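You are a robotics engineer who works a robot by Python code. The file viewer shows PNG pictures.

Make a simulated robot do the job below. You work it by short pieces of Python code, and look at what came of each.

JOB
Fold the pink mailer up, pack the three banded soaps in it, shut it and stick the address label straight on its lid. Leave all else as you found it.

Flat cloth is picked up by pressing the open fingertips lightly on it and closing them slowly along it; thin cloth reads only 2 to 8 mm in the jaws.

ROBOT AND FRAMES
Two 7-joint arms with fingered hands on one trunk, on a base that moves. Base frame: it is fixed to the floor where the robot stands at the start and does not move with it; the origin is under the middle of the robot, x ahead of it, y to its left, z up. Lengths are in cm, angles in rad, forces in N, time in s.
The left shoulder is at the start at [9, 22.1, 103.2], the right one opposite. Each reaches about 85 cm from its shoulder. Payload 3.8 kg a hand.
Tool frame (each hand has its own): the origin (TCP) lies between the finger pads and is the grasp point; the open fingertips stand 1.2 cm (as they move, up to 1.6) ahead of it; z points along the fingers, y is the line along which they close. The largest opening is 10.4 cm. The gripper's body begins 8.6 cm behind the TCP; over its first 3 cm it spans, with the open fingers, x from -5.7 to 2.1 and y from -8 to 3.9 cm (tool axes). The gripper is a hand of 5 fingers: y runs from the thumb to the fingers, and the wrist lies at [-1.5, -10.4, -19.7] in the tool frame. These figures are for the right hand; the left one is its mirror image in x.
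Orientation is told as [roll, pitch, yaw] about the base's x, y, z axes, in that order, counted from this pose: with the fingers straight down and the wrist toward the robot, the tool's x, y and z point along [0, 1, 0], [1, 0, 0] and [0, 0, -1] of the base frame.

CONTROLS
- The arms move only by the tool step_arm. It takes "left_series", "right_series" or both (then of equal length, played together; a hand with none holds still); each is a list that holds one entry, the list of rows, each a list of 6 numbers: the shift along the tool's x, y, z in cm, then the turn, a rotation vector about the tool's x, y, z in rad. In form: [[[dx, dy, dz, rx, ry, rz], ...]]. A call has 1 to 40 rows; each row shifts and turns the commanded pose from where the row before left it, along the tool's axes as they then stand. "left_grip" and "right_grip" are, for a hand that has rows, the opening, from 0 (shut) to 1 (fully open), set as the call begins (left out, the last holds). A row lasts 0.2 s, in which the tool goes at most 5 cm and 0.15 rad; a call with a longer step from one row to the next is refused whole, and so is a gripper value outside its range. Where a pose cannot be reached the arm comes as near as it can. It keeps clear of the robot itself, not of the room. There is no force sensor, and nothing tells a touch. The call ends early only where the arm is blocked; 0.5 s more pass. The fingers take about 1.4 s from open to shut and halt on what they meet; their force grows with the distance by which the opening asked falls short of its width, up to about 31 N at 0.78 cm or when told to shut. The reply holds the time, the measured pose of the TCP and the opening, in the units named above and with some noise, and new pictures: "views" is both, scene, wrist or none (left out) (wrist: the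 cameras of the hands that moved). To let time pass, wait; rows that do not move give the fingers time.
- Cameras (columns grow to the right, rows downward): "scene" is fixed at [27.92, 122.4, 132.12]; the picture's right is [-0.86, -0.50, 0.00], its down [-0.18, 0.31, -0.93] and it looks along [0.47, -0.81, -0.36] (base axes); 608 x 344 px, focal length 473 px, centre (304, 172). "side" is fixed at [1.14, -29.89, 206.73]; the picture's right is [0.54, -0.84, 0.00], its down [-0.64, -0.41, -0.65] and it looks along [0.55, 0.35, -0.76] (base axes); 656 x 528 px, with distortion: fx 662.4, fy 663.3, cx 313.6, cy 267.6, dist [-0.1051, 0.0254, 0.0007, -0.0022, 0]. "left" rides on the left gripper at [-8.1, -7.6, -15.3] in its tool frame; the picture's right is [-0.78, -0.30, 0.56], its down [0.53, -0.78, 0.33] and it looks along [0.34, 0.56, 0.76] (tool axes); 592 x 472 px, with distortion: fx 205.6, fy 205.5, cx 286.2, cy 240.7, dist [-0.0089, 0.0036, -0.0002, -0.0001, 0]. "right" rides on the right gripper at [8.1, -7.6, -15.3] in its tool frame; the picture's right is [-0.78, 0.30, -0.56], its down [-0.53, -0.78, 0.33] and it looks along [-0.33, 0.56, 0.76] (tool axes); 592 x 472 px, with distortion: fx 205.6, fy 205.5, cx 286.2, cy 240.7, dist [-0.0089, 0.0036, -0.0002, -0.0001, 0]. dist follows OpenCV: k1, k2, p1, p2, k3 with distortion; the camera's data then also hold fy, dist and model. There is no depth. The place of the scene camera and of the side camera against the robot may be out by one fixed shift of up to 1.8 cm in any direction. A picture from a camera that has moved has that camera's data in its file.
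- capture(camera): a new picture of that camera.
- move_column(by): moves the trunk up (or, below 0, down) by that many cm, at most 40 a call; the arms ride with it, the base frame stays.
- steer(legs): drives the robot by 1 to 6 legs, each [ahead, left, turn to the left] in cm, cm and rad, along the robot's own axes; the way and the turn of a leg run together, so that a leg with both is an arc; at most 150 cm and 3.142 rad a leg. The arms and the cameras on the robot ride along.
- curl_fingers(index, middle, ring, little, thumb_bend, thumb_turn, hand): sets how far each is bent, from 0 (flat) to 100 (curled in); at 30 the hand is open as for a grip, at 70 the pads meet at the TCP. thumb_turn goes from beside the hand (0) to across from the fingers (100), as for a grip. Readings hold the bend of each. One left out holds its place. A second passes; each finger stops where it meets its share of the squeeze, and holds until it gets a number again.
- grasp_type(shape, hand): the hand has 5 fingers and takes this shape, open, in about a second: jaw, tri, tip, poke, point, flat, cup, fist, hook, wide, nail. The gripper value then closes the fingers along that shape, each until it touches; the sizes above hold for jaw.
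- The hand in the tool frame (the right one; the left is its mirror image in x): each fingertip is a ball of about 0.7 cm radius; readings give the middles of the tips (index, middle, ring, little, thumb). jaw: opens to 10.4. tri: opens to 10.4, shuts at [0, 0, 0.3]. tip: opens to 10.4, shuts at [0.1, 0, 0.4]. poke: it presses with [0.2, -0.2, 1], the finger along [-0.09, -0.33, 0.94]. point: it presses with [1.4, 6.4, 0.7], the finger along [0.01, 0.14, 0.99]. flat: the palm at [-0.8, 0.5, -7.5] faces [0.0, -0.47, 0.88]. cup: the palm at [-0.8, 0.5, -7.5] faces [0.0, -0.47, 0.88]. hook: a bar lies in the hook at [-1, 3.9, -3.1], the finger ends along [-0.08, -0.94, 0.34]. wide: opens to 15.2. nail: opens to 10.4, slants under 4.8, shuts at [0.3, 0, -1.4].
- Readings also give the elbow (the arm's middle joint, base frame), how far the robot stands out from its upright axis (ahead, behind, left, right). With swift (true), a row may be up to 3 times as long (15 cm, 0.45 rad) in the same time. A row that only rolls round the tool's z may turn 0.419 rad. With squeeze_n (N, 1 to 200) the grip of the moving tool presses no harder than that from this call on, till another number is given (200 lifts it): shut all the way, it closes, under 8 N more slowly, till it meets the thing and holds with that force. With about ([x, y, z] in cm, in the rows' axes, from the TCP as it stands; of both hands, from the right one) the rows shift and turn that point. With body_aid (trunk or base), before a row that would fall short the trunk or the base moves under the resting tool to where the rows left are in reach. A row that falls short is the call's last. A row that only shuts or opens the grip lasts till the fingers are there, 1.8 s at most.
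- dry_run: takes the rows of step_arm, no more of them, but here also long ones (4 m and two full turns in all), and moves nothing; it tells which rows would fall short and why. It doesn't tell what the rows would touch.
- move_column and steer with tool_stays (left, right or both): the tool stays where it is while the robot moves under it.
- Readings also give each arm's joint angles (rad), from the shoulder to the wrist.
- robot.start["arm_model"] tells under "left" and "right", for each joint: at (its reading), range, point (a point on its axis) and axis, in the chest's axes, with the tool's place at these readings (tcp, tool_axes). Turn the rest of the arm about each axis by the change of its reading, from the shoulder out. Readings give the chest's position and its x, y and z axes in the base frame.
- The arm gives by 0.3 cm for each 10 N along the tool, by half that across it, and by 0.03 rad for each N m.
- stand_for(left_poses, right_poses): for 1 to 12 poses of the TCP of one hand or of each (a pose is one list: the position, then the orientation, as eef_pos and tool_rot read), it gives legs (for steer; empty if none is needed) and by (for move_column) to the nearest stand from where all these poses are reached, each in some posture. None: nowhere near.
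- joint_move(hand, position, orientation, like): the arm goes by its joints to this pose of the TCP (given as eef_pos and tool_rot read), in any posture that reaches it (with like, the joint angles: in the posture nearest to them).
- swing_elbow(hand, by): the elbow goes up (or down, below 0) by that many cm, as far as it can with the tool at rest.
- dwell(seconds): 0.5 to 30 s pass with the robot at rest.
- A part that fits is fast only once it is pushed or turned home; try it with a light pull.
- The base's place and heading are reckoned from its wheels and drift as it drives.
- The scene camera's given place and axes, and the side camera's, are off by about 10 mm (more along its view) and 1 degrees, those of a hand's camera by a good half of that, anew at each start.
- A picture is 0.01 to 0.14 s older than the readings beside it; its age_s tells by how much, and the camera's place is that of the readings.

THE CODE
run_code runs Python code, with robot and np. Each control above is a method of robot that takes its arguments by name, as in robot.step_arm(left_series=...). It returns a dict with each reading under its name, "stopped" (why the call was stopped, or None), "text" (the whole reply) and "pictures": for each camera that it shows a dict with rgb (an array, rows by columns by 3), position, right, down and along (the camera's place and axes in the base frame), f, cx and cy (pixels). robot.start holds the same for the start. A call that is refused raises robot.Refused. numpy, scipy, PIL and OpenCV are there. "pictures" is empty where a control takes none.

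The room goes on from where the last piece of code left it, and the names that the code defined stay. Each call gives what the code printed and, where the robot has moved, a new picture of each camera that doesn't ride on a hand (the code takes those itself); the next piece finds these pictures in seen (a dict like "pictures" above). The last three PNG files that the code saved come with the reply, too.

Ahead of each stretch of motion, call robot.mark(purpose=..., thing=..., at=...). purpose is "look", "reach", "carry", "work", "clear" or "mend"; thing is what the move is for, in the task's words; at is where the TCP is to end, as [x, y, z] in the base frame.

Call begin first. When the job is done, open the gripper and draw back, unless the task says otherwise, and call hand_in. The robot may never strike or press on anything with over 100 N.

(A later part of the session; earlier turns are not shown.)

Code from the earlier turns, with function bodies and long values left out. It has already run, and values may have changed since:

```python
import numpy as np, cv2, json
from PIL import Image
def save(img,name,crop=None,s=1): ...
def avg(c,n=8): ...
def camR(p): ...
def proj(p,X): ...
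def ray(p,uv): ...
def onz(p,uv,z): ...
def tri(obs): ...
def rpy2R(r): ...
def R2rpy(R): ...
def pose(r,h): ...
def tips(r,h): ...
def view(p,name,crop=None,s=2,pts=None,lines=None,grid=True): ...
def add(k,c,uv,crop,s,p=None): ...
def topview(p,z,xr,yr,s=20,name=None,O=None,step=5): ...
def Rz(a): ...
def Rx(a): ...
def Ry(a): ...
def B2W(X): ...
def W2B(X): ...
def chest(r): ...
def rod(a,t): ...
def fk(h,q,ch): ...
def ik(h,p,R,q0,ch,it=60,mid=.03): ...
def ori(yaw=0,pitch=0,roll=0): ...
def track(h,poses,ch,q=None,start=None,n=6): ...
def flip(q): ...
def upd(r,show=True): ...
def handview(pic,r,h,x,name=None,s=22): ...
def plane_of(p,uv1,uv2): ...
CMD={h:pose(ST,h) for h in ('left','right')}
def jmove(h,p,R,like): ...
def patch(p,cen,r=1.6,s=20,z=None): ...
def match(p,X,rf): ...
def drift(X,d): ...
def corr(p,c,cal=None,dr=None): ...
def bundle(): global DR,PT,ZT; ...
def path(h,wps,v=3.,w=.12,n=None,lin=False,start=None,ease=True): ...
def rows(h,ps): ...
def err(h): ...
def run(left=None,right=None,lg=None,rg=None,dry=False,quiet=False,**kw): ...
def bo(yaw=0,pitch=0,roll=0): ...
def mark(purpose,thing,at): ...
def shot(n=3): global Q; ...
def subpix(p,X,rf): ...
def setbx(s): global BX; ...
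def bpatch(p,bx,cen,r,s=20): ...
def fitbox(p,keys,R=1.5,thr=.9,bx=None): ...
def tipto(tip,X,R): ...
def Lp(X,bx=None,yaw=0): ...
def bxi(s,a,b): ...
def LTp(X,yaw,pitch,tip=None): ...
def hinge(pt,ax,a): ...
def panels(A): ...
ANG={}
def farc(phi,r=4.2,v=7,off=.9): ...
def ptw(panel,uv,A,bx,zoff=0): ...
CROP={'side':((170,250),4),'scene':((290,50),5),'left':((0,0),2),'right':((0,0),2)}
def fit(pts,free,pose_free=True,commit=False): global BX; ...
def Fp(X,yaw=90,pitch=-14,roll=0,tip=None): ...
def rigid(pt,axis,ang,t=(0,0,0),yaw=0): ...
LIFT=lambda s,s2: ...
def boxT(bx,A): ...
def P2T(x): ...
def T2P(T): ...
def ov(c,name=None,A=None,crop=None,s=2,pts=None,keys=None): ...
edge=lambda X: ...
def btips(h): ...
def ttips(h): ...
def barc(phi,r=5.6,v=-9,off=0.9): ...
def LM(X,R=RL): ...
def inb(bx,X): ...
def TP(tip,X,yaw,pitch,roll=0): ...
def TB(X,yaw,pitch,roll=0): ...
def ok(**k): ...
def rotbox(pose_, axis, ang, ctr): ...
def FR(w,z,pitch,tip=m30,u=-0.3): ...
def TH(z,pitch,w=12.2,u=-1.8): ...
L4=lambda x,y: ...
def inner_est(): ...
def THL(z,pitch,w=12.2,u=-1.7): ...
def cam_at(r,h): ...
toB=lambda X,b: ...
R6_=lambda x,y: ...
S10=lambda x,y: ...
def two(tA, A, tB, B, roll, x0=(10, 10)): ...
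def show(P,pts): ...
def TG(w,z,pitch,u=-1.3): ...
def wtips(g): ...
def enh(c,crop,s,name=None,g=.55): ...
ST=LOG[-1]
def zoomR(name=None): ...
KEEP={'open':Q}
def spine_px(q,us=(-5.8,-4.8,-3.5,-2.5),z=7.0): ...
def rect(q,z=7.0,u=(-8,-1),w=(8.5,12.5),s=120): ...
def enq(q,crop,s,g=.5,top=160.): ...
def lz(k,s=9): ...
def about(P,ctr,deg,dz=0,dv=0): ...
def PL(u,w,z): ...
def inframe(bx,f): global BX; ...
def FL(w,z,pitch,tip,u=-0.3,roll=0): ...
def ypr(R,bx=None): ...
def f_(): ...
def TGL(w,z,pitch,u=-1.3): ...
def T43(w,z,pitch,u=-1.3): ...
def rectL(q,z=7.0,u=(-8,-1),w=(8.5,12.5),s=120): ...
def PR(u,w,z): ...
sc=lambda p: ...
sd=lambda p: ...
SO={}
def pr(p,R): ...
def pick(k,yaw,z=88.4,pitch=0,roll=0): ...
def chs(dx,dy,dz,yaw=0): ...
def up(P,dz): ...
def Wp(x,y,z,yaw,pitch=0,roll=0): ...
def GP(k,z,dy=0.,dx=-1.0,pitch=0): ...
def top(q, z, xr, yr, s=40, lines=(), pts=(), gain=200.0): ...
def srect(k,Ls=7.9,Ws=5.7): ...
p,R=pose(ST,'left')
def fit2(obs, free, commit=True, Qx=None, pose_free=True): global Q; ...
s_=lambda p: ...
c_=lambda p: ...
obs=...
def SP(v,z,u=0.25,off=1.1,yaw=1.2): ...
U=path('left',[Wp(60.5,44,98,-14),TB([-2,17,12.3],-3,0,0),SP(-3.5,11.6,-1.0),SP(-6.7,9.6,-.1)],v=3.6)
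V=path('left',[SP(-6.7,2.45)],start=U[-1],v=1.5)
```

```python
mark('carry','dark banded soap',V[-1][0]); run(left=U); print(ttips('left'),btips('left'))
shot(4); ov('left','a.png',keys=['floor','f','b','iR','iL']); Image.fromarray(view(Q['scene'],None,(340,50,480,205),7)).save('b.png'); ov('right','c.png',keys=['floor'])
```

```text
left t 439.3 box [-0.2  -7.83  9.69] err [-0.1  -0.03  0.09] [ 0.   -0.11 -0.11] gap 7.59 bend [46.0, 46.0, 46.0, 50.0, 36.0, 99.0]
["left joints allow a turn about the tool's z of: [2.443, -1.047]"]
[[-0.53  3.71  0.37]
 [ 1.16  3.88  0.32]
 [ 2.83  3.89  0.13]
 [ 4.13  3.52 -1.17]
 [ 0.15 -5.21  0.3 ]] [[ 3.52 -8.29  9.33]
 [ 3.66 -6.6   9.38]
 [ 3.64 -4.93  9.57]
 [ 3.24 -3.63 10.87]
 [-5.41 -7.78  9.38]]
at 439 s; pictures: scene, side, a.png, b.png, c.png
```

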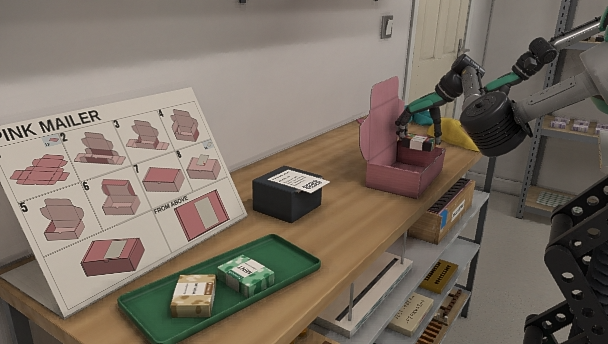

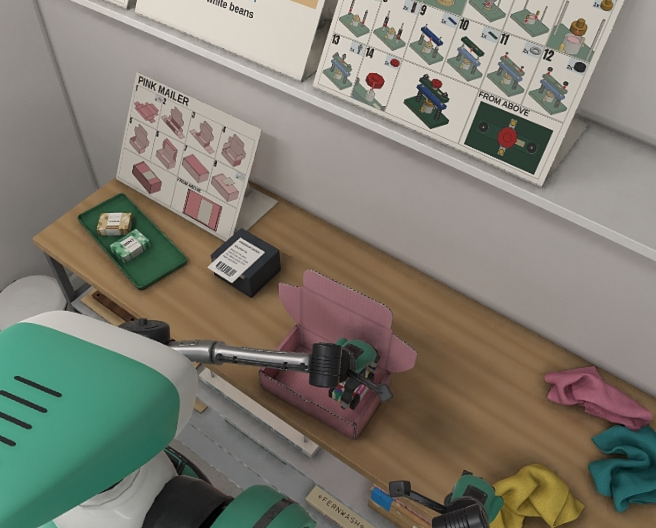

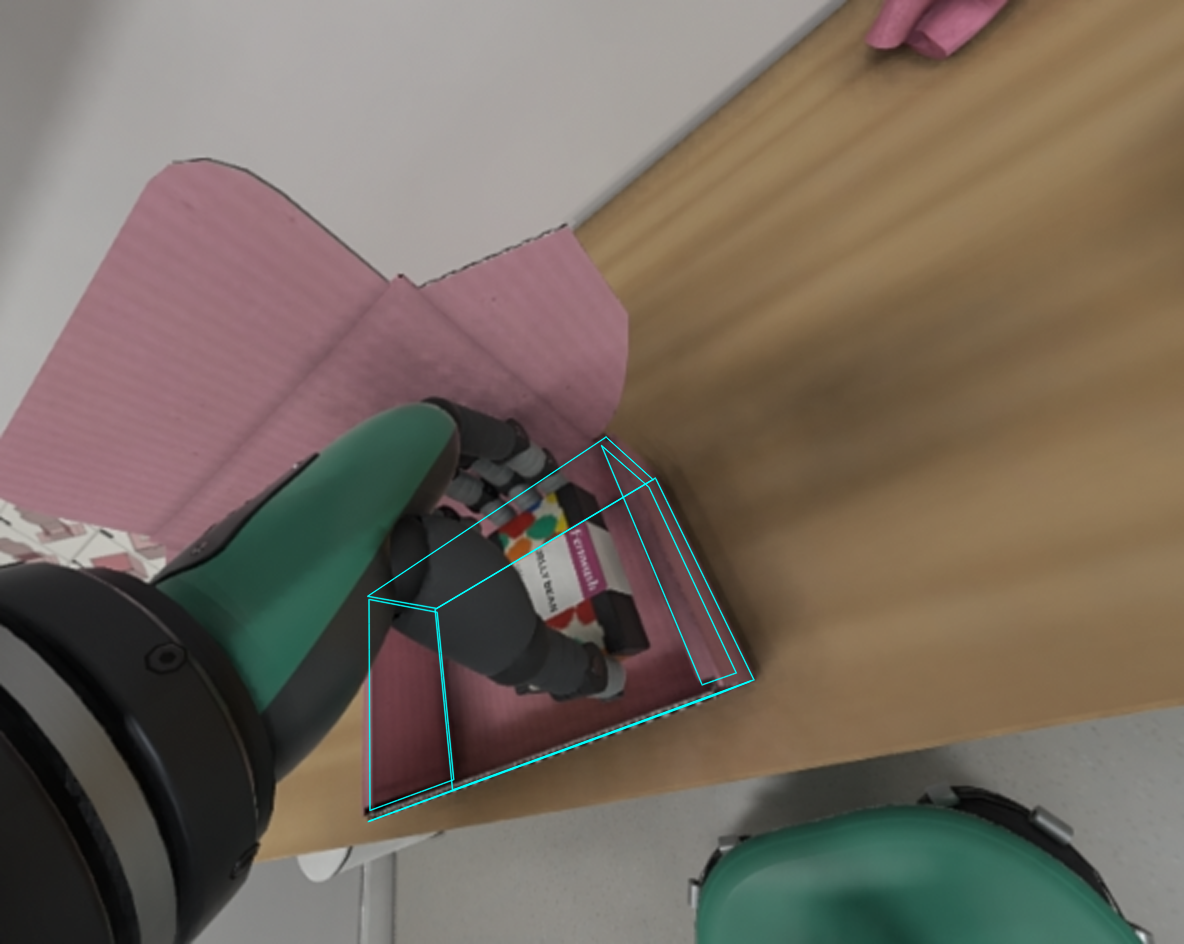

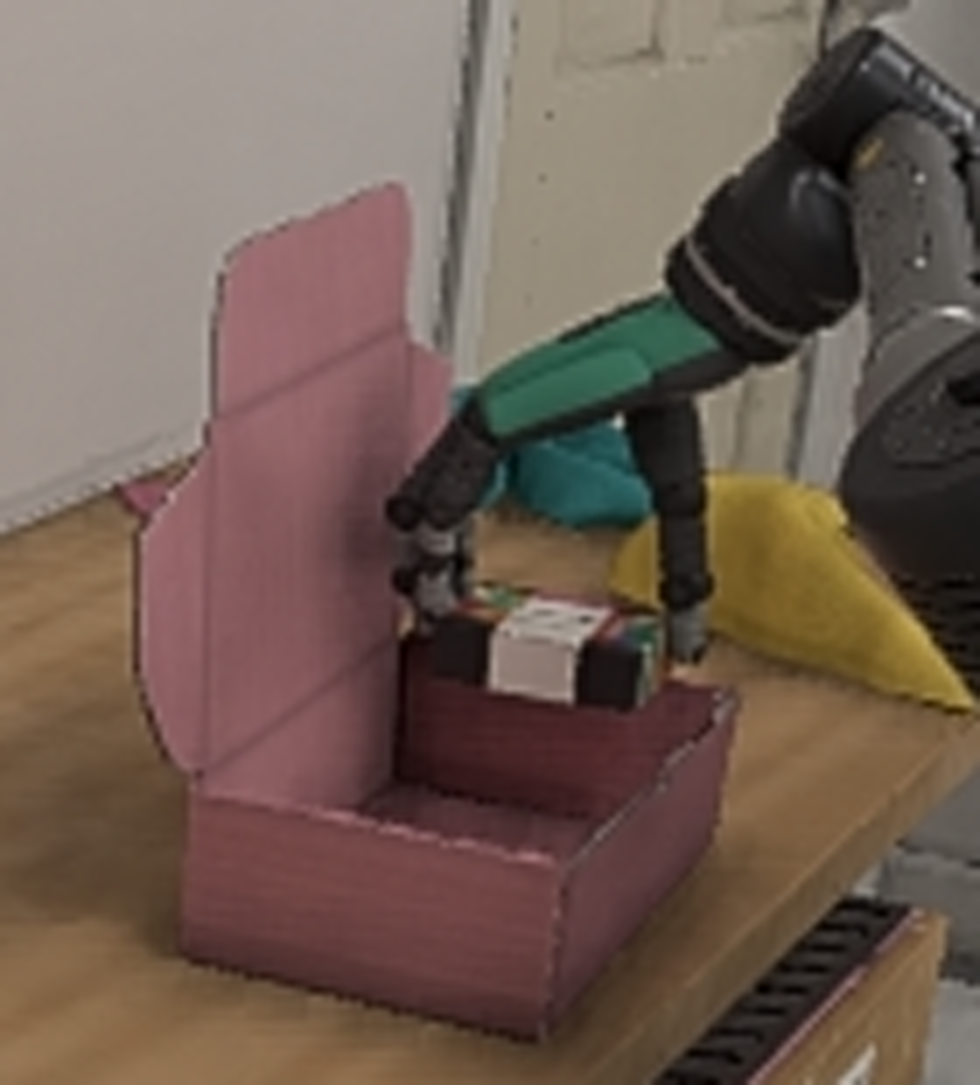

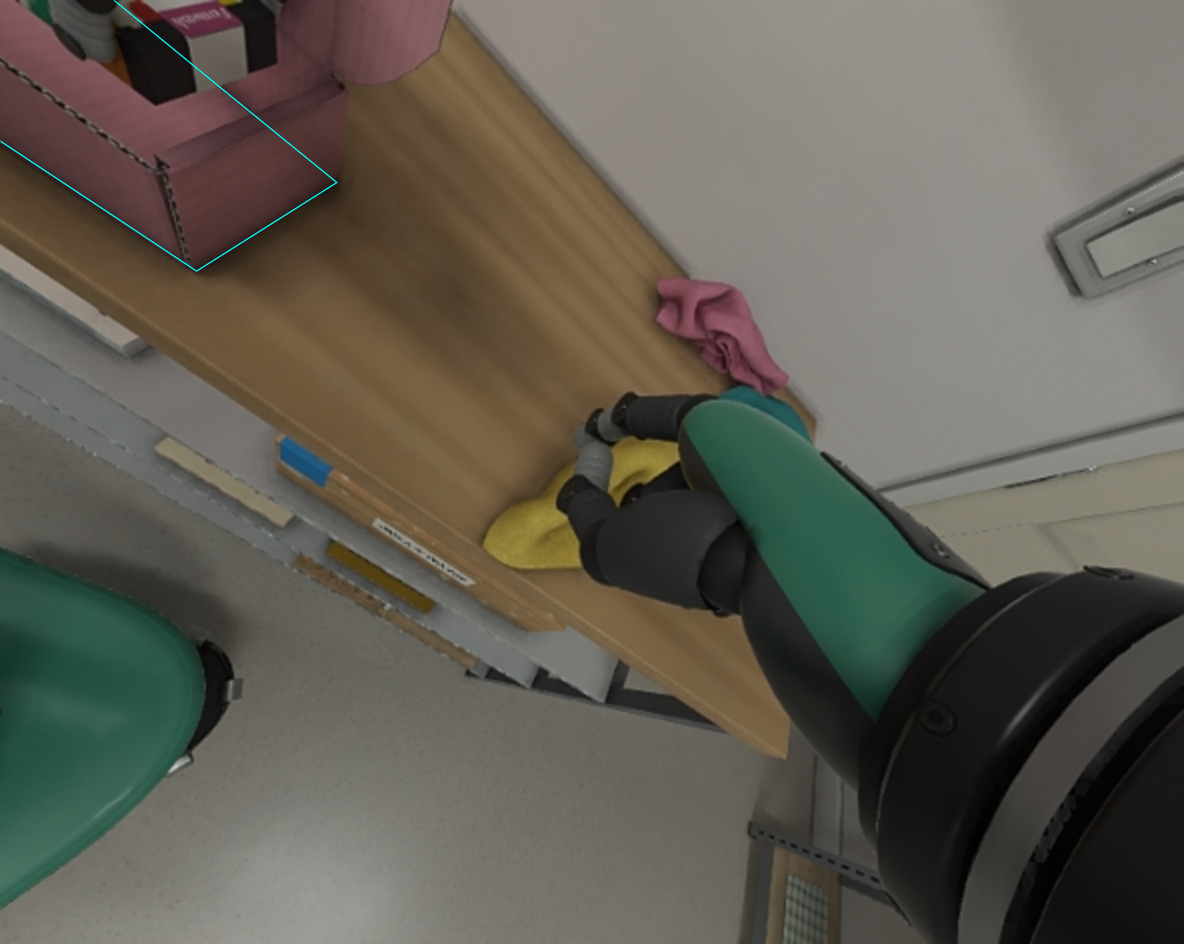

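```python
V=path('left',[SP(-6.7,7.3,.25),SP(-6.7,3.6,.25),SP(-6.7,2.3,.25)],v=1.3)
run(left=V); print(ttips('left'),btips('left'))
shot(4); ov('left','a.png',keys=['floor','f','b','iR','iL']); Image.fromarray(view(Q['scene'],None,(340,50,480,205),7)).save('b.png')
```

```text
left t 441.1 box [ 0.3  -7.64  2.45] err [0.05 0.16 0.15] [-0.11 -0.17 -0.11] gap 7.57 bend [46.0, 46.0, 46.0, 50.0, 36.0, 99.0]
["left joints allow a turn about the tool's z of: [2.094, -0.873]"]
[[-0.53  3.71  0.37]
 [ 1.16  3.88  0.32]
 [ 2.83  3.89  0.13]
 [ 4.13  3.52 -1.17]
 [ 0.02 -5.11  0.4 ]] [[ 4.02 -8.1   2.09]
 [ 4.16 -6.4   2.14]
 [ 4.14 -4.73  2.33]
 [ 3.74 -3.44  3.62]
 [-4.8  -7.71  2.03]]
at 441 s; pictures: scene, side, a.png, b.png
```

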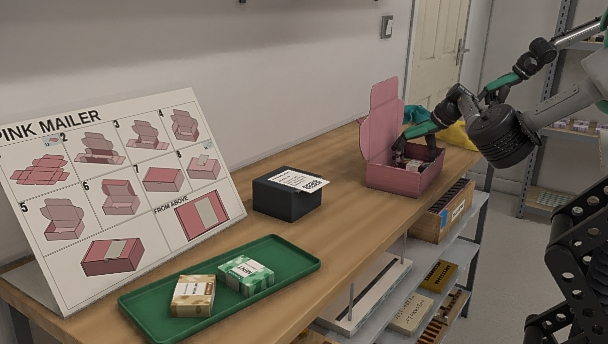

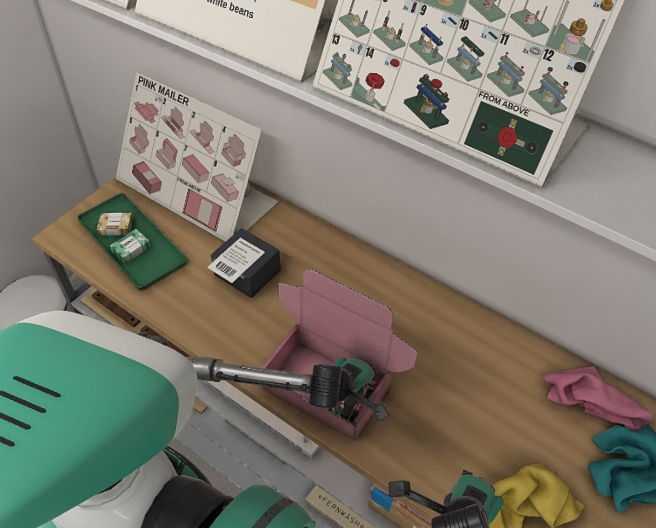

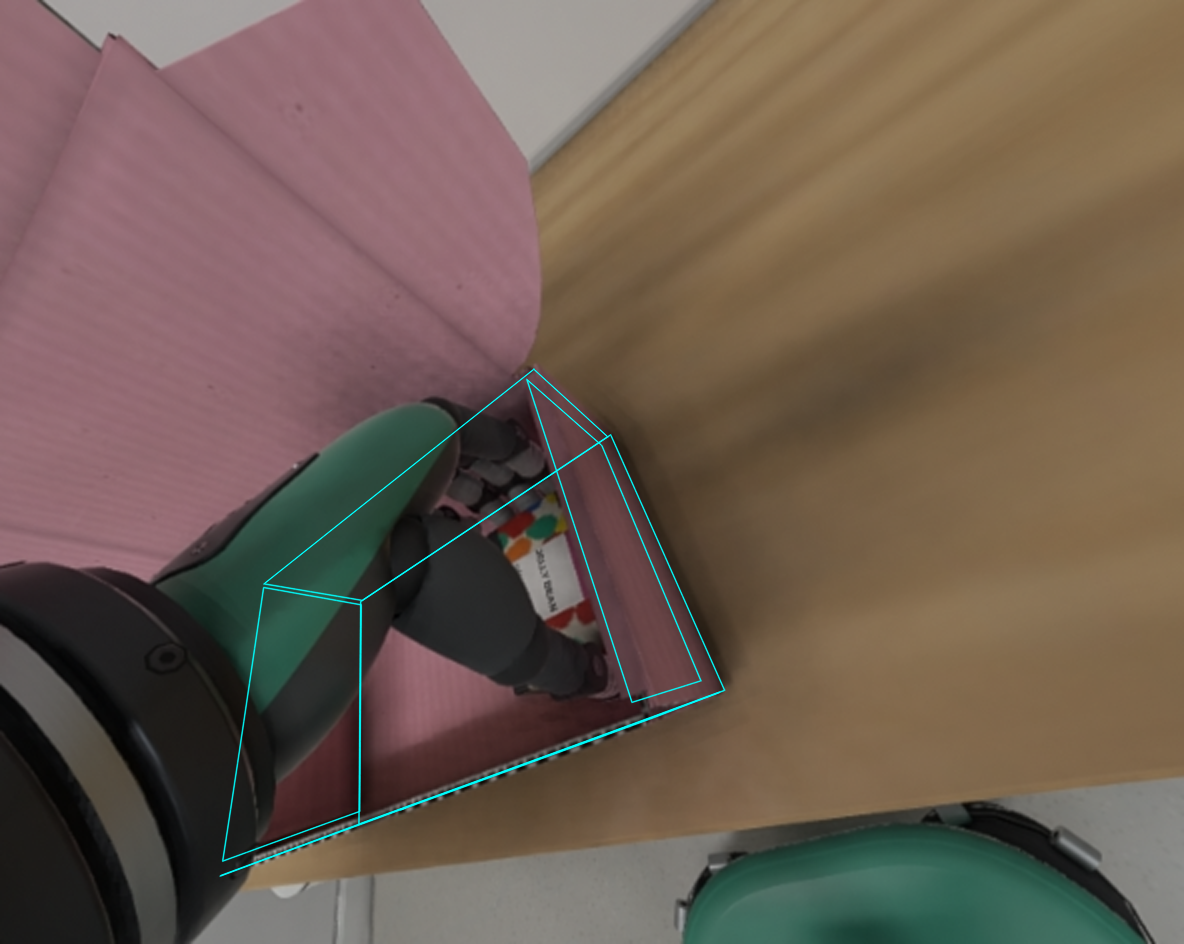

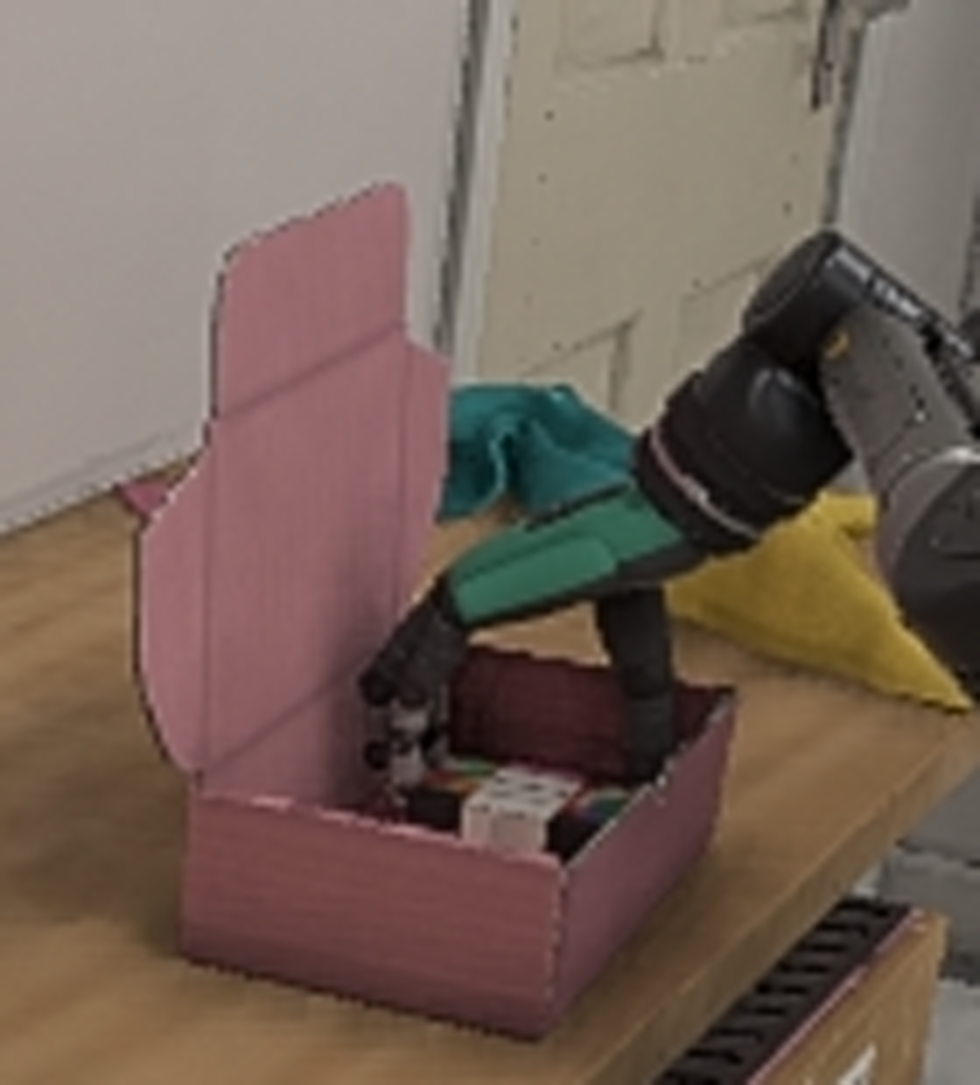

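```python
V=path('left',[SP(-6.7,2.2,.2),SP(-6.7,2.2,-.3)],n=3); V+=[V[-1]]*2
mark('clear','dark banded soap',V[-1][0]); run(left=V,lg=0.575); print(ttips('left'),btips('left'))
shot(4); ov('left','a.png',keys=['floor','f','b','iR','iL']); Image.fromarray(view(Q['scene'],None,(340,50,480,205),7)).save('b.png')
```

```text
left t 442.3 box [-0.33 -7.77  2.15] err [-0.03  0.03 -0.05] [ 0.   -0.11 -0.11] gap 8.49 bend [42.0, 41.0, 41.0, 45.0, 33.0, 98.0]
["left joints allow a turn about the tool's z of: [2.094, -0.873]"]
[[-0.59  4.43  0.38]
 [ 1.21  4.41  0.43]
 [ 2.84  4.53  0.11]
 [ 4.16  4.07 -1.14]
 [ 0.09 -5.64  0.33]] [[ 4.12 -8.28  1.78]
 [ 4.06 -6.48  1.73]
 [ 4.15 -4.84  2.05]
 [ 3.66 -3.53  3.3 ]
 [-5.97 -7.79  1.81]]
at 442 s; pictures: scene, side, a.png, b.png
```

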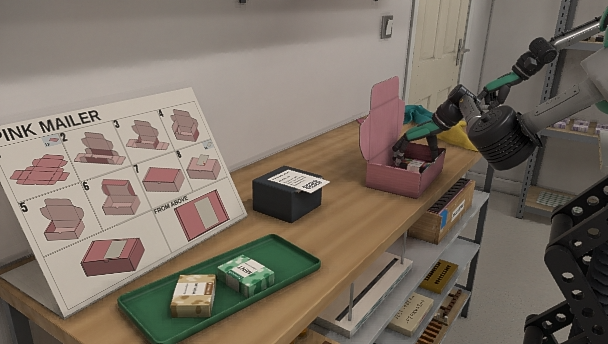

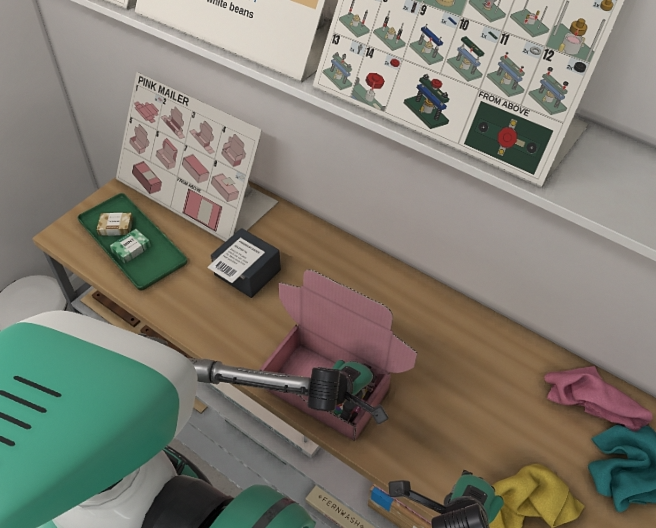

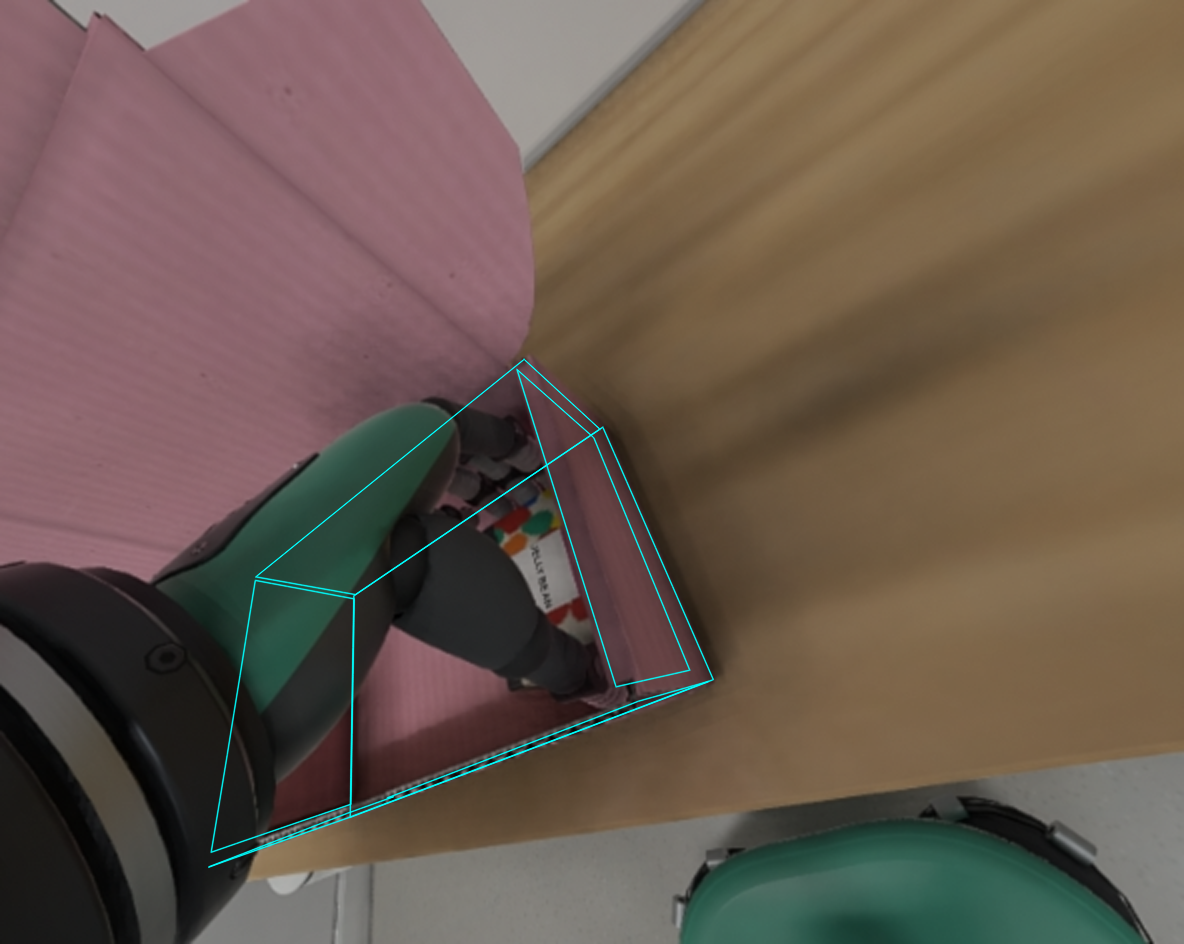

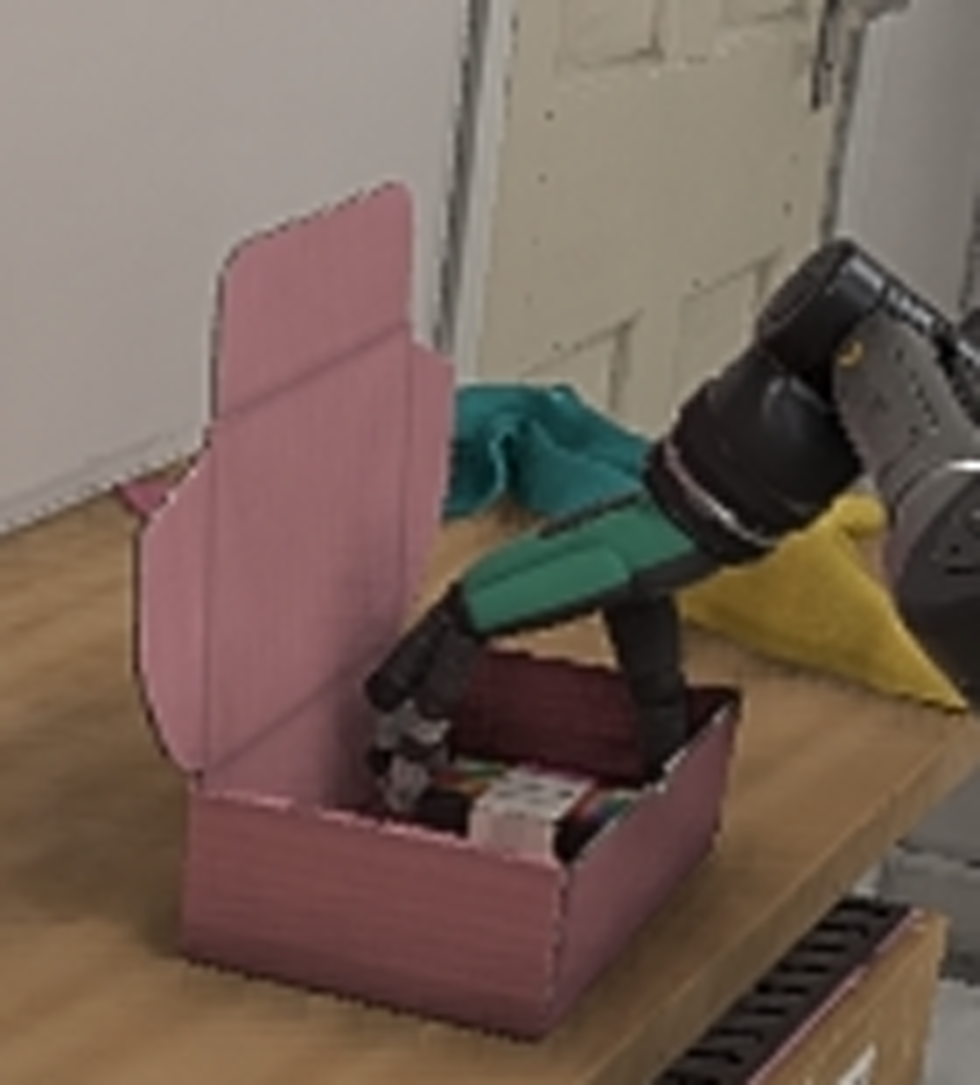

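```python
for k in('mint','tan'): SO[k]['c']=SO[k]['c']+[.2,0,0]
U=path('left',[SP(-6.7,3.6,0),SP(-6.4,9.3,-.1),TB([-2,4,12],-2,0,0),Wp(57,30,98.5,-6),Wp(63.5,58,96.5,-10),GP('mint',93,dy=0.2)],v=3.8)
V=path('left',[GP('mint',88.3,.6)],start=U[-1],v=1.3)
print(len(U)); print(ok(left=U+V))
o=track('left',[U[-6],U[-1],V[-1]],chest(ST),n=4); print([(round(x[1],2),x[0].round(2)) for x in o])
```

```text
22
every row is in reach
left fingertips at the last pose, as now bent (base frame): [[72.6, 65.6, 88.0], [73.0, 67.4, 88.0], [73.4, 68.9, 88.3], [73.3, 70.4, 89.6], [63.0, 68.3, 88.1]]
True
[(np.float64(0.0), array([ 0.76,  1.42, -0.93,  1.68,  1.37, -0.74,  0.11])), (np.float64(0.0), array([ 0.96,  0.96, -0.75,  0.65,  1.6 , -0.96, -0.81])), (np.float64(0.0), array([ 1.03,  0.77, -0.6 ,  0.31,  1.51, -0.94, -1.04]))]
at 442 s; pictures: scene, side
```

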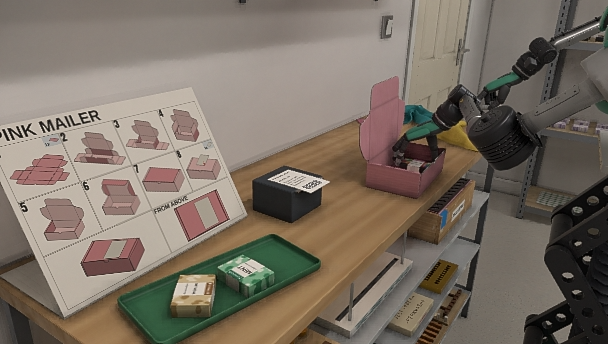

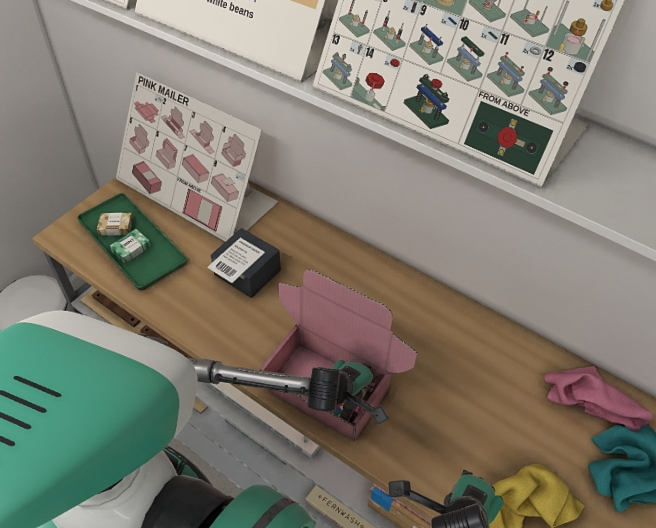

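```python
U1=path('left',[SP(-6.7,3.6,0),SP(-6.4,9.3,-.1)],v=1.8)
run(left=U1); shot(3); KEEP['s1']=Q
U=path('left',[TB([-2,4,12],-2,0,0),Wp(57,30,98.5,-6),Wp(63.5,58,96.5,-10),GP('mint',93,dy=0.4)],v=4)
mark('reach','mint banded soap',GP('mint',88.5)[0]); run(left=U,lg=0.63); print(ttips('left'))
shot(5); Image.fromarray(top(Q['left'],88.8,(59,79),(59,84),45,[srect(k) for k in('mint','tan')],tips(ST,'left'))).save('a.png'); ov('side','b.png',keys=['floor','f','lid'])
Image.fromarray(top(KEEP['s1']['left'],88.8,(51,69),(-6,20),45,[[B2W([i*6.45,j*10.45,0]) for i,j in((1,1),(1,-1),(-1,-1),(-1,1))]],gain=160.)).save('c.png')
```

```text
left t 443.6 box [-0.15 -7.43  9.25] err [-0.05  0.07 -0.05] [ 0.06 -0.11 -0.11] gap 8.64 bend [36.0, 36.0, 37.0, 40.0, 37.0, 98.0]
["left joints allow a turn about the tool's z of: [2.443, -1.047]"]
left t 447.9 box [ 7.96 60.03  7.06] err [-0.04  0.02  0.02] [-0.08 -0.1  -0.04] gap 9.51 bend [33.0, 33.0, 33.0, 36.0, 33.0, 98.0]
["left joints allow a turn about the tool's z of: [0.0, -1.92]"]
[[-0.61  5.53  0.35]
 [ 1.15  5.5   0.34]
 [ 2.67  5.55  0.06]
 [ 4.23  5.16 -1.63]
 [-0.01 -5.53  0.29]]
at 448 s; pictures: scene, side, a.png, b.png, c.png
```

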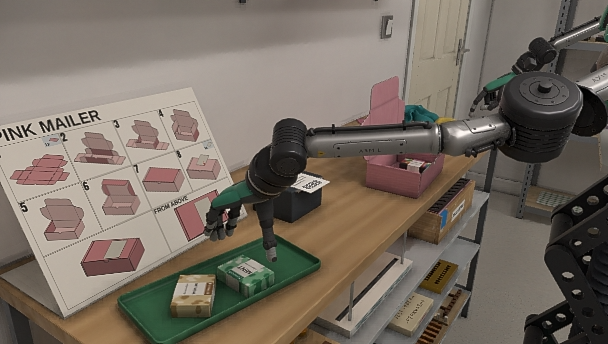

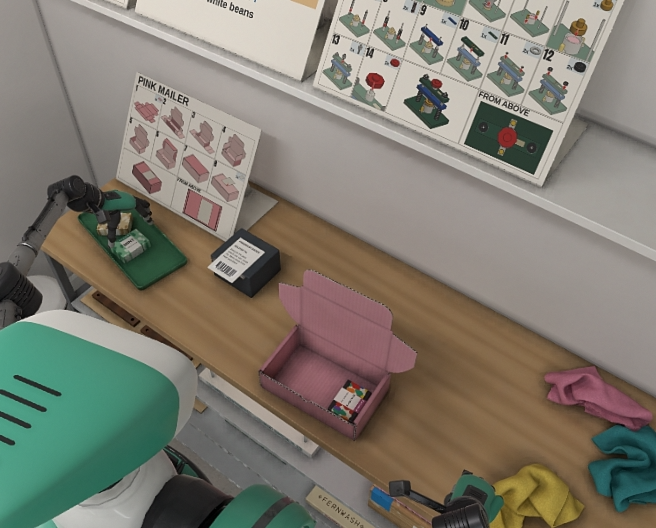

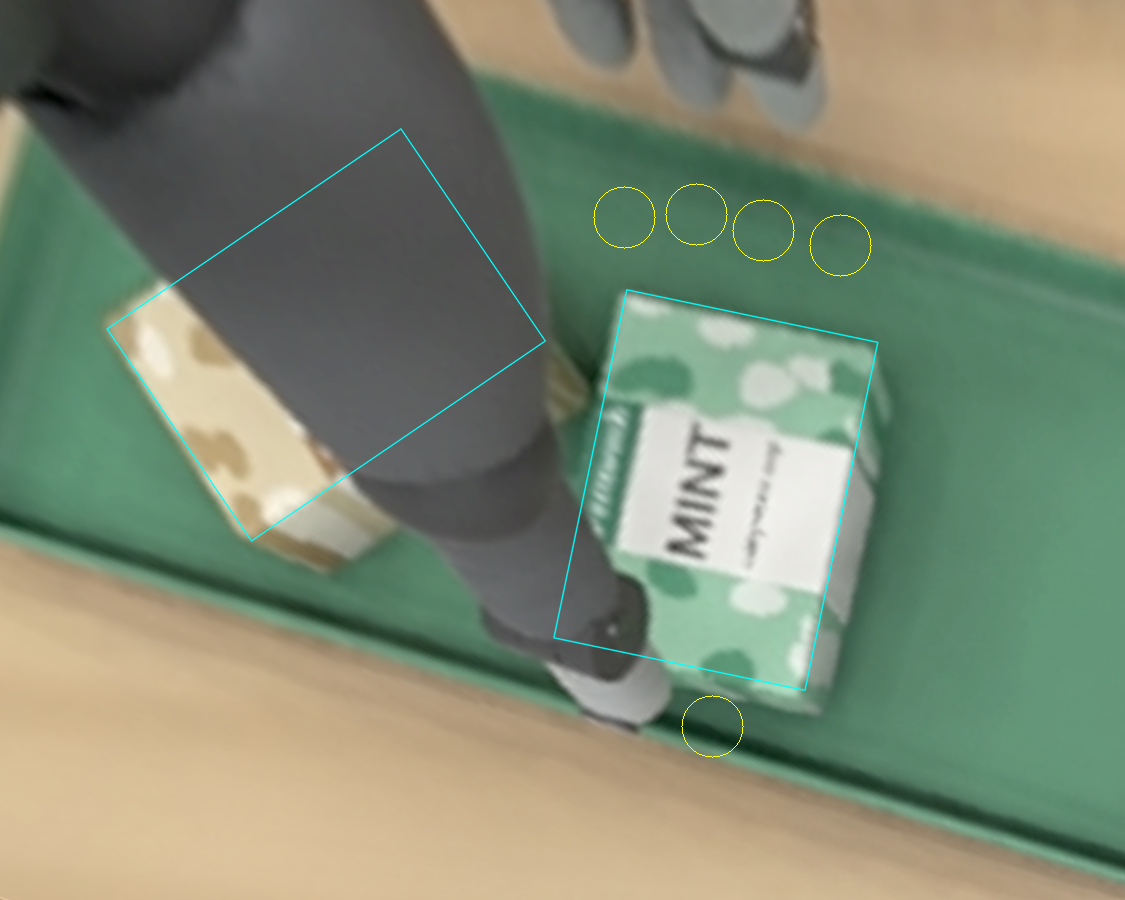

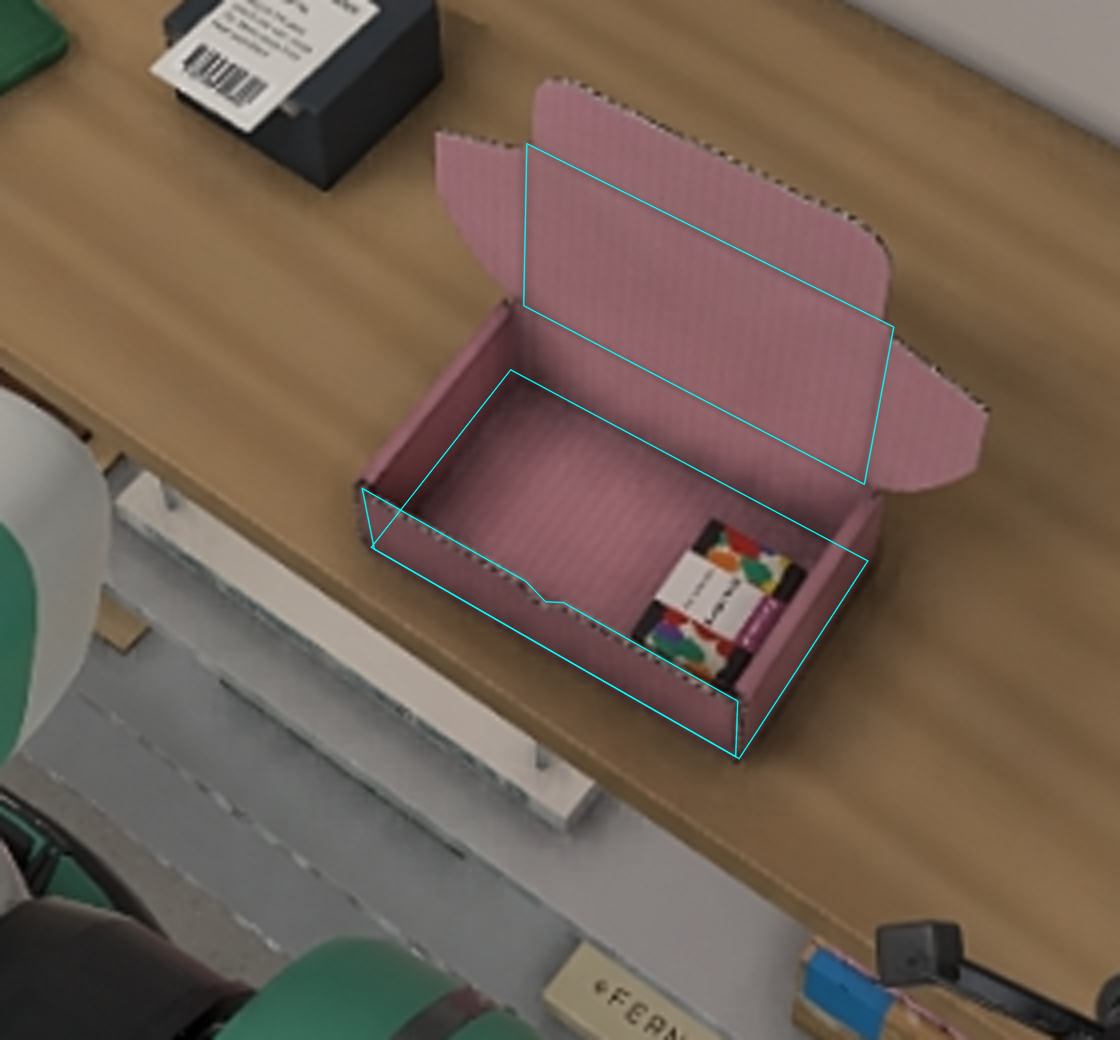

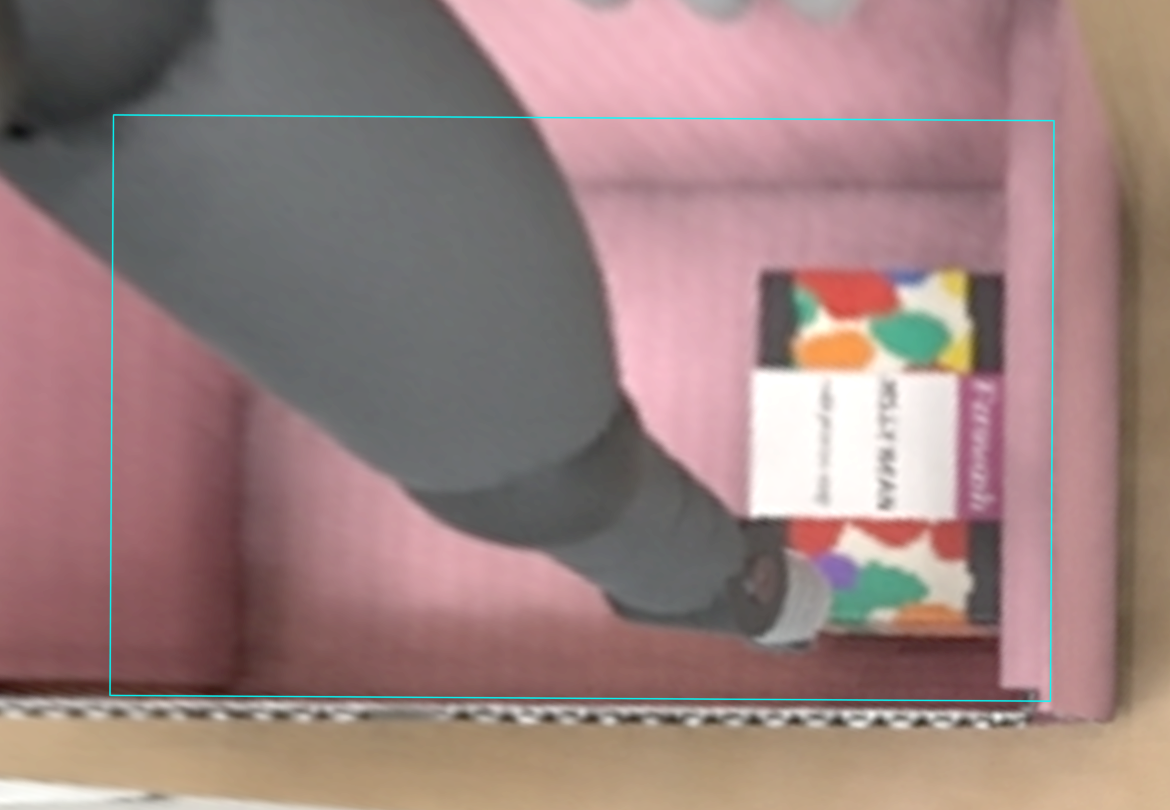

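```python
U=path('left',[GP('mint',89.6,.55),GP('mint',88.45,.8)],v=1.2)
V=path('left',[GP('mint',88.4,.55)],start=U[-1],n=2); V+=[V[-1]]*3
if ok(left=U+V):
    run(left=U); print(tips(ST,'left'))
    run(left=V,lg=0,squeeze_n=15); print(ttips('left'),tips(ST,'left'))
    shot(4); Image.fromarray(view(Q['left'],None,(200,170,400,370),5)).save('a.png'); Image.fromarray(view(Q['scene'],None,(160,150,330,310),6)).save('c.png')
```

```text
every row is in reach
left fingertips at the last pose, as now bent (base frame): [[73.7, 65.4, 88.0], [74.1, 67.0, 88.0], [74.4, 68.6, 88.3], [74.4, 70.1, 90.0], [63.0, 68.2, 88.1]]
left t 449.3 box [ 8.33 59.92  2.58] err [-0.06 -0.01  0.09] [ 0.09 -0.14  0.25] gap 9.5 bend [33.0, 33.0, 33.0, 36.0, 33.0, 98.0]
["left joints allow a turn about the tool's z of: [0.0, 0.0]"]
[[73.94 65.24 88.2 ]
 [74.26 66.97 88.21]
 [74.61 68.45 88.5 ]
 [74.54 70.06 90.19]
 [63.03 68.05 88.32]]
left t 450.7 box [ 8.15 60.03  2.46] err [0.01 0.05 0.02] [ 0.11 -0.02  0.25] gap 7.42 bend [40.0, 40.0, 41.0, 45.0, 43.0, 99.0]
["left joints allow a turn about the tool's z of: [0.0, -1.745]"]
[[-0.57  4.61  0.4 ]
 [ 1.1   4.56  0.38]
 [ 2.72  4.49 -0.01]
 [ 4.32  4.34 -1.3 ]
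 [-0.11 -4.44  0.35]] [[72.86 65.58 88.02]
 [73.15 67.22 88.04]
 [73.4  68.82 88.44]
 [73.58 70.42 89.73]
 [64.09 67.84 88.07]]
at 451 s; pictures: scene, side, a.png, c.png
```

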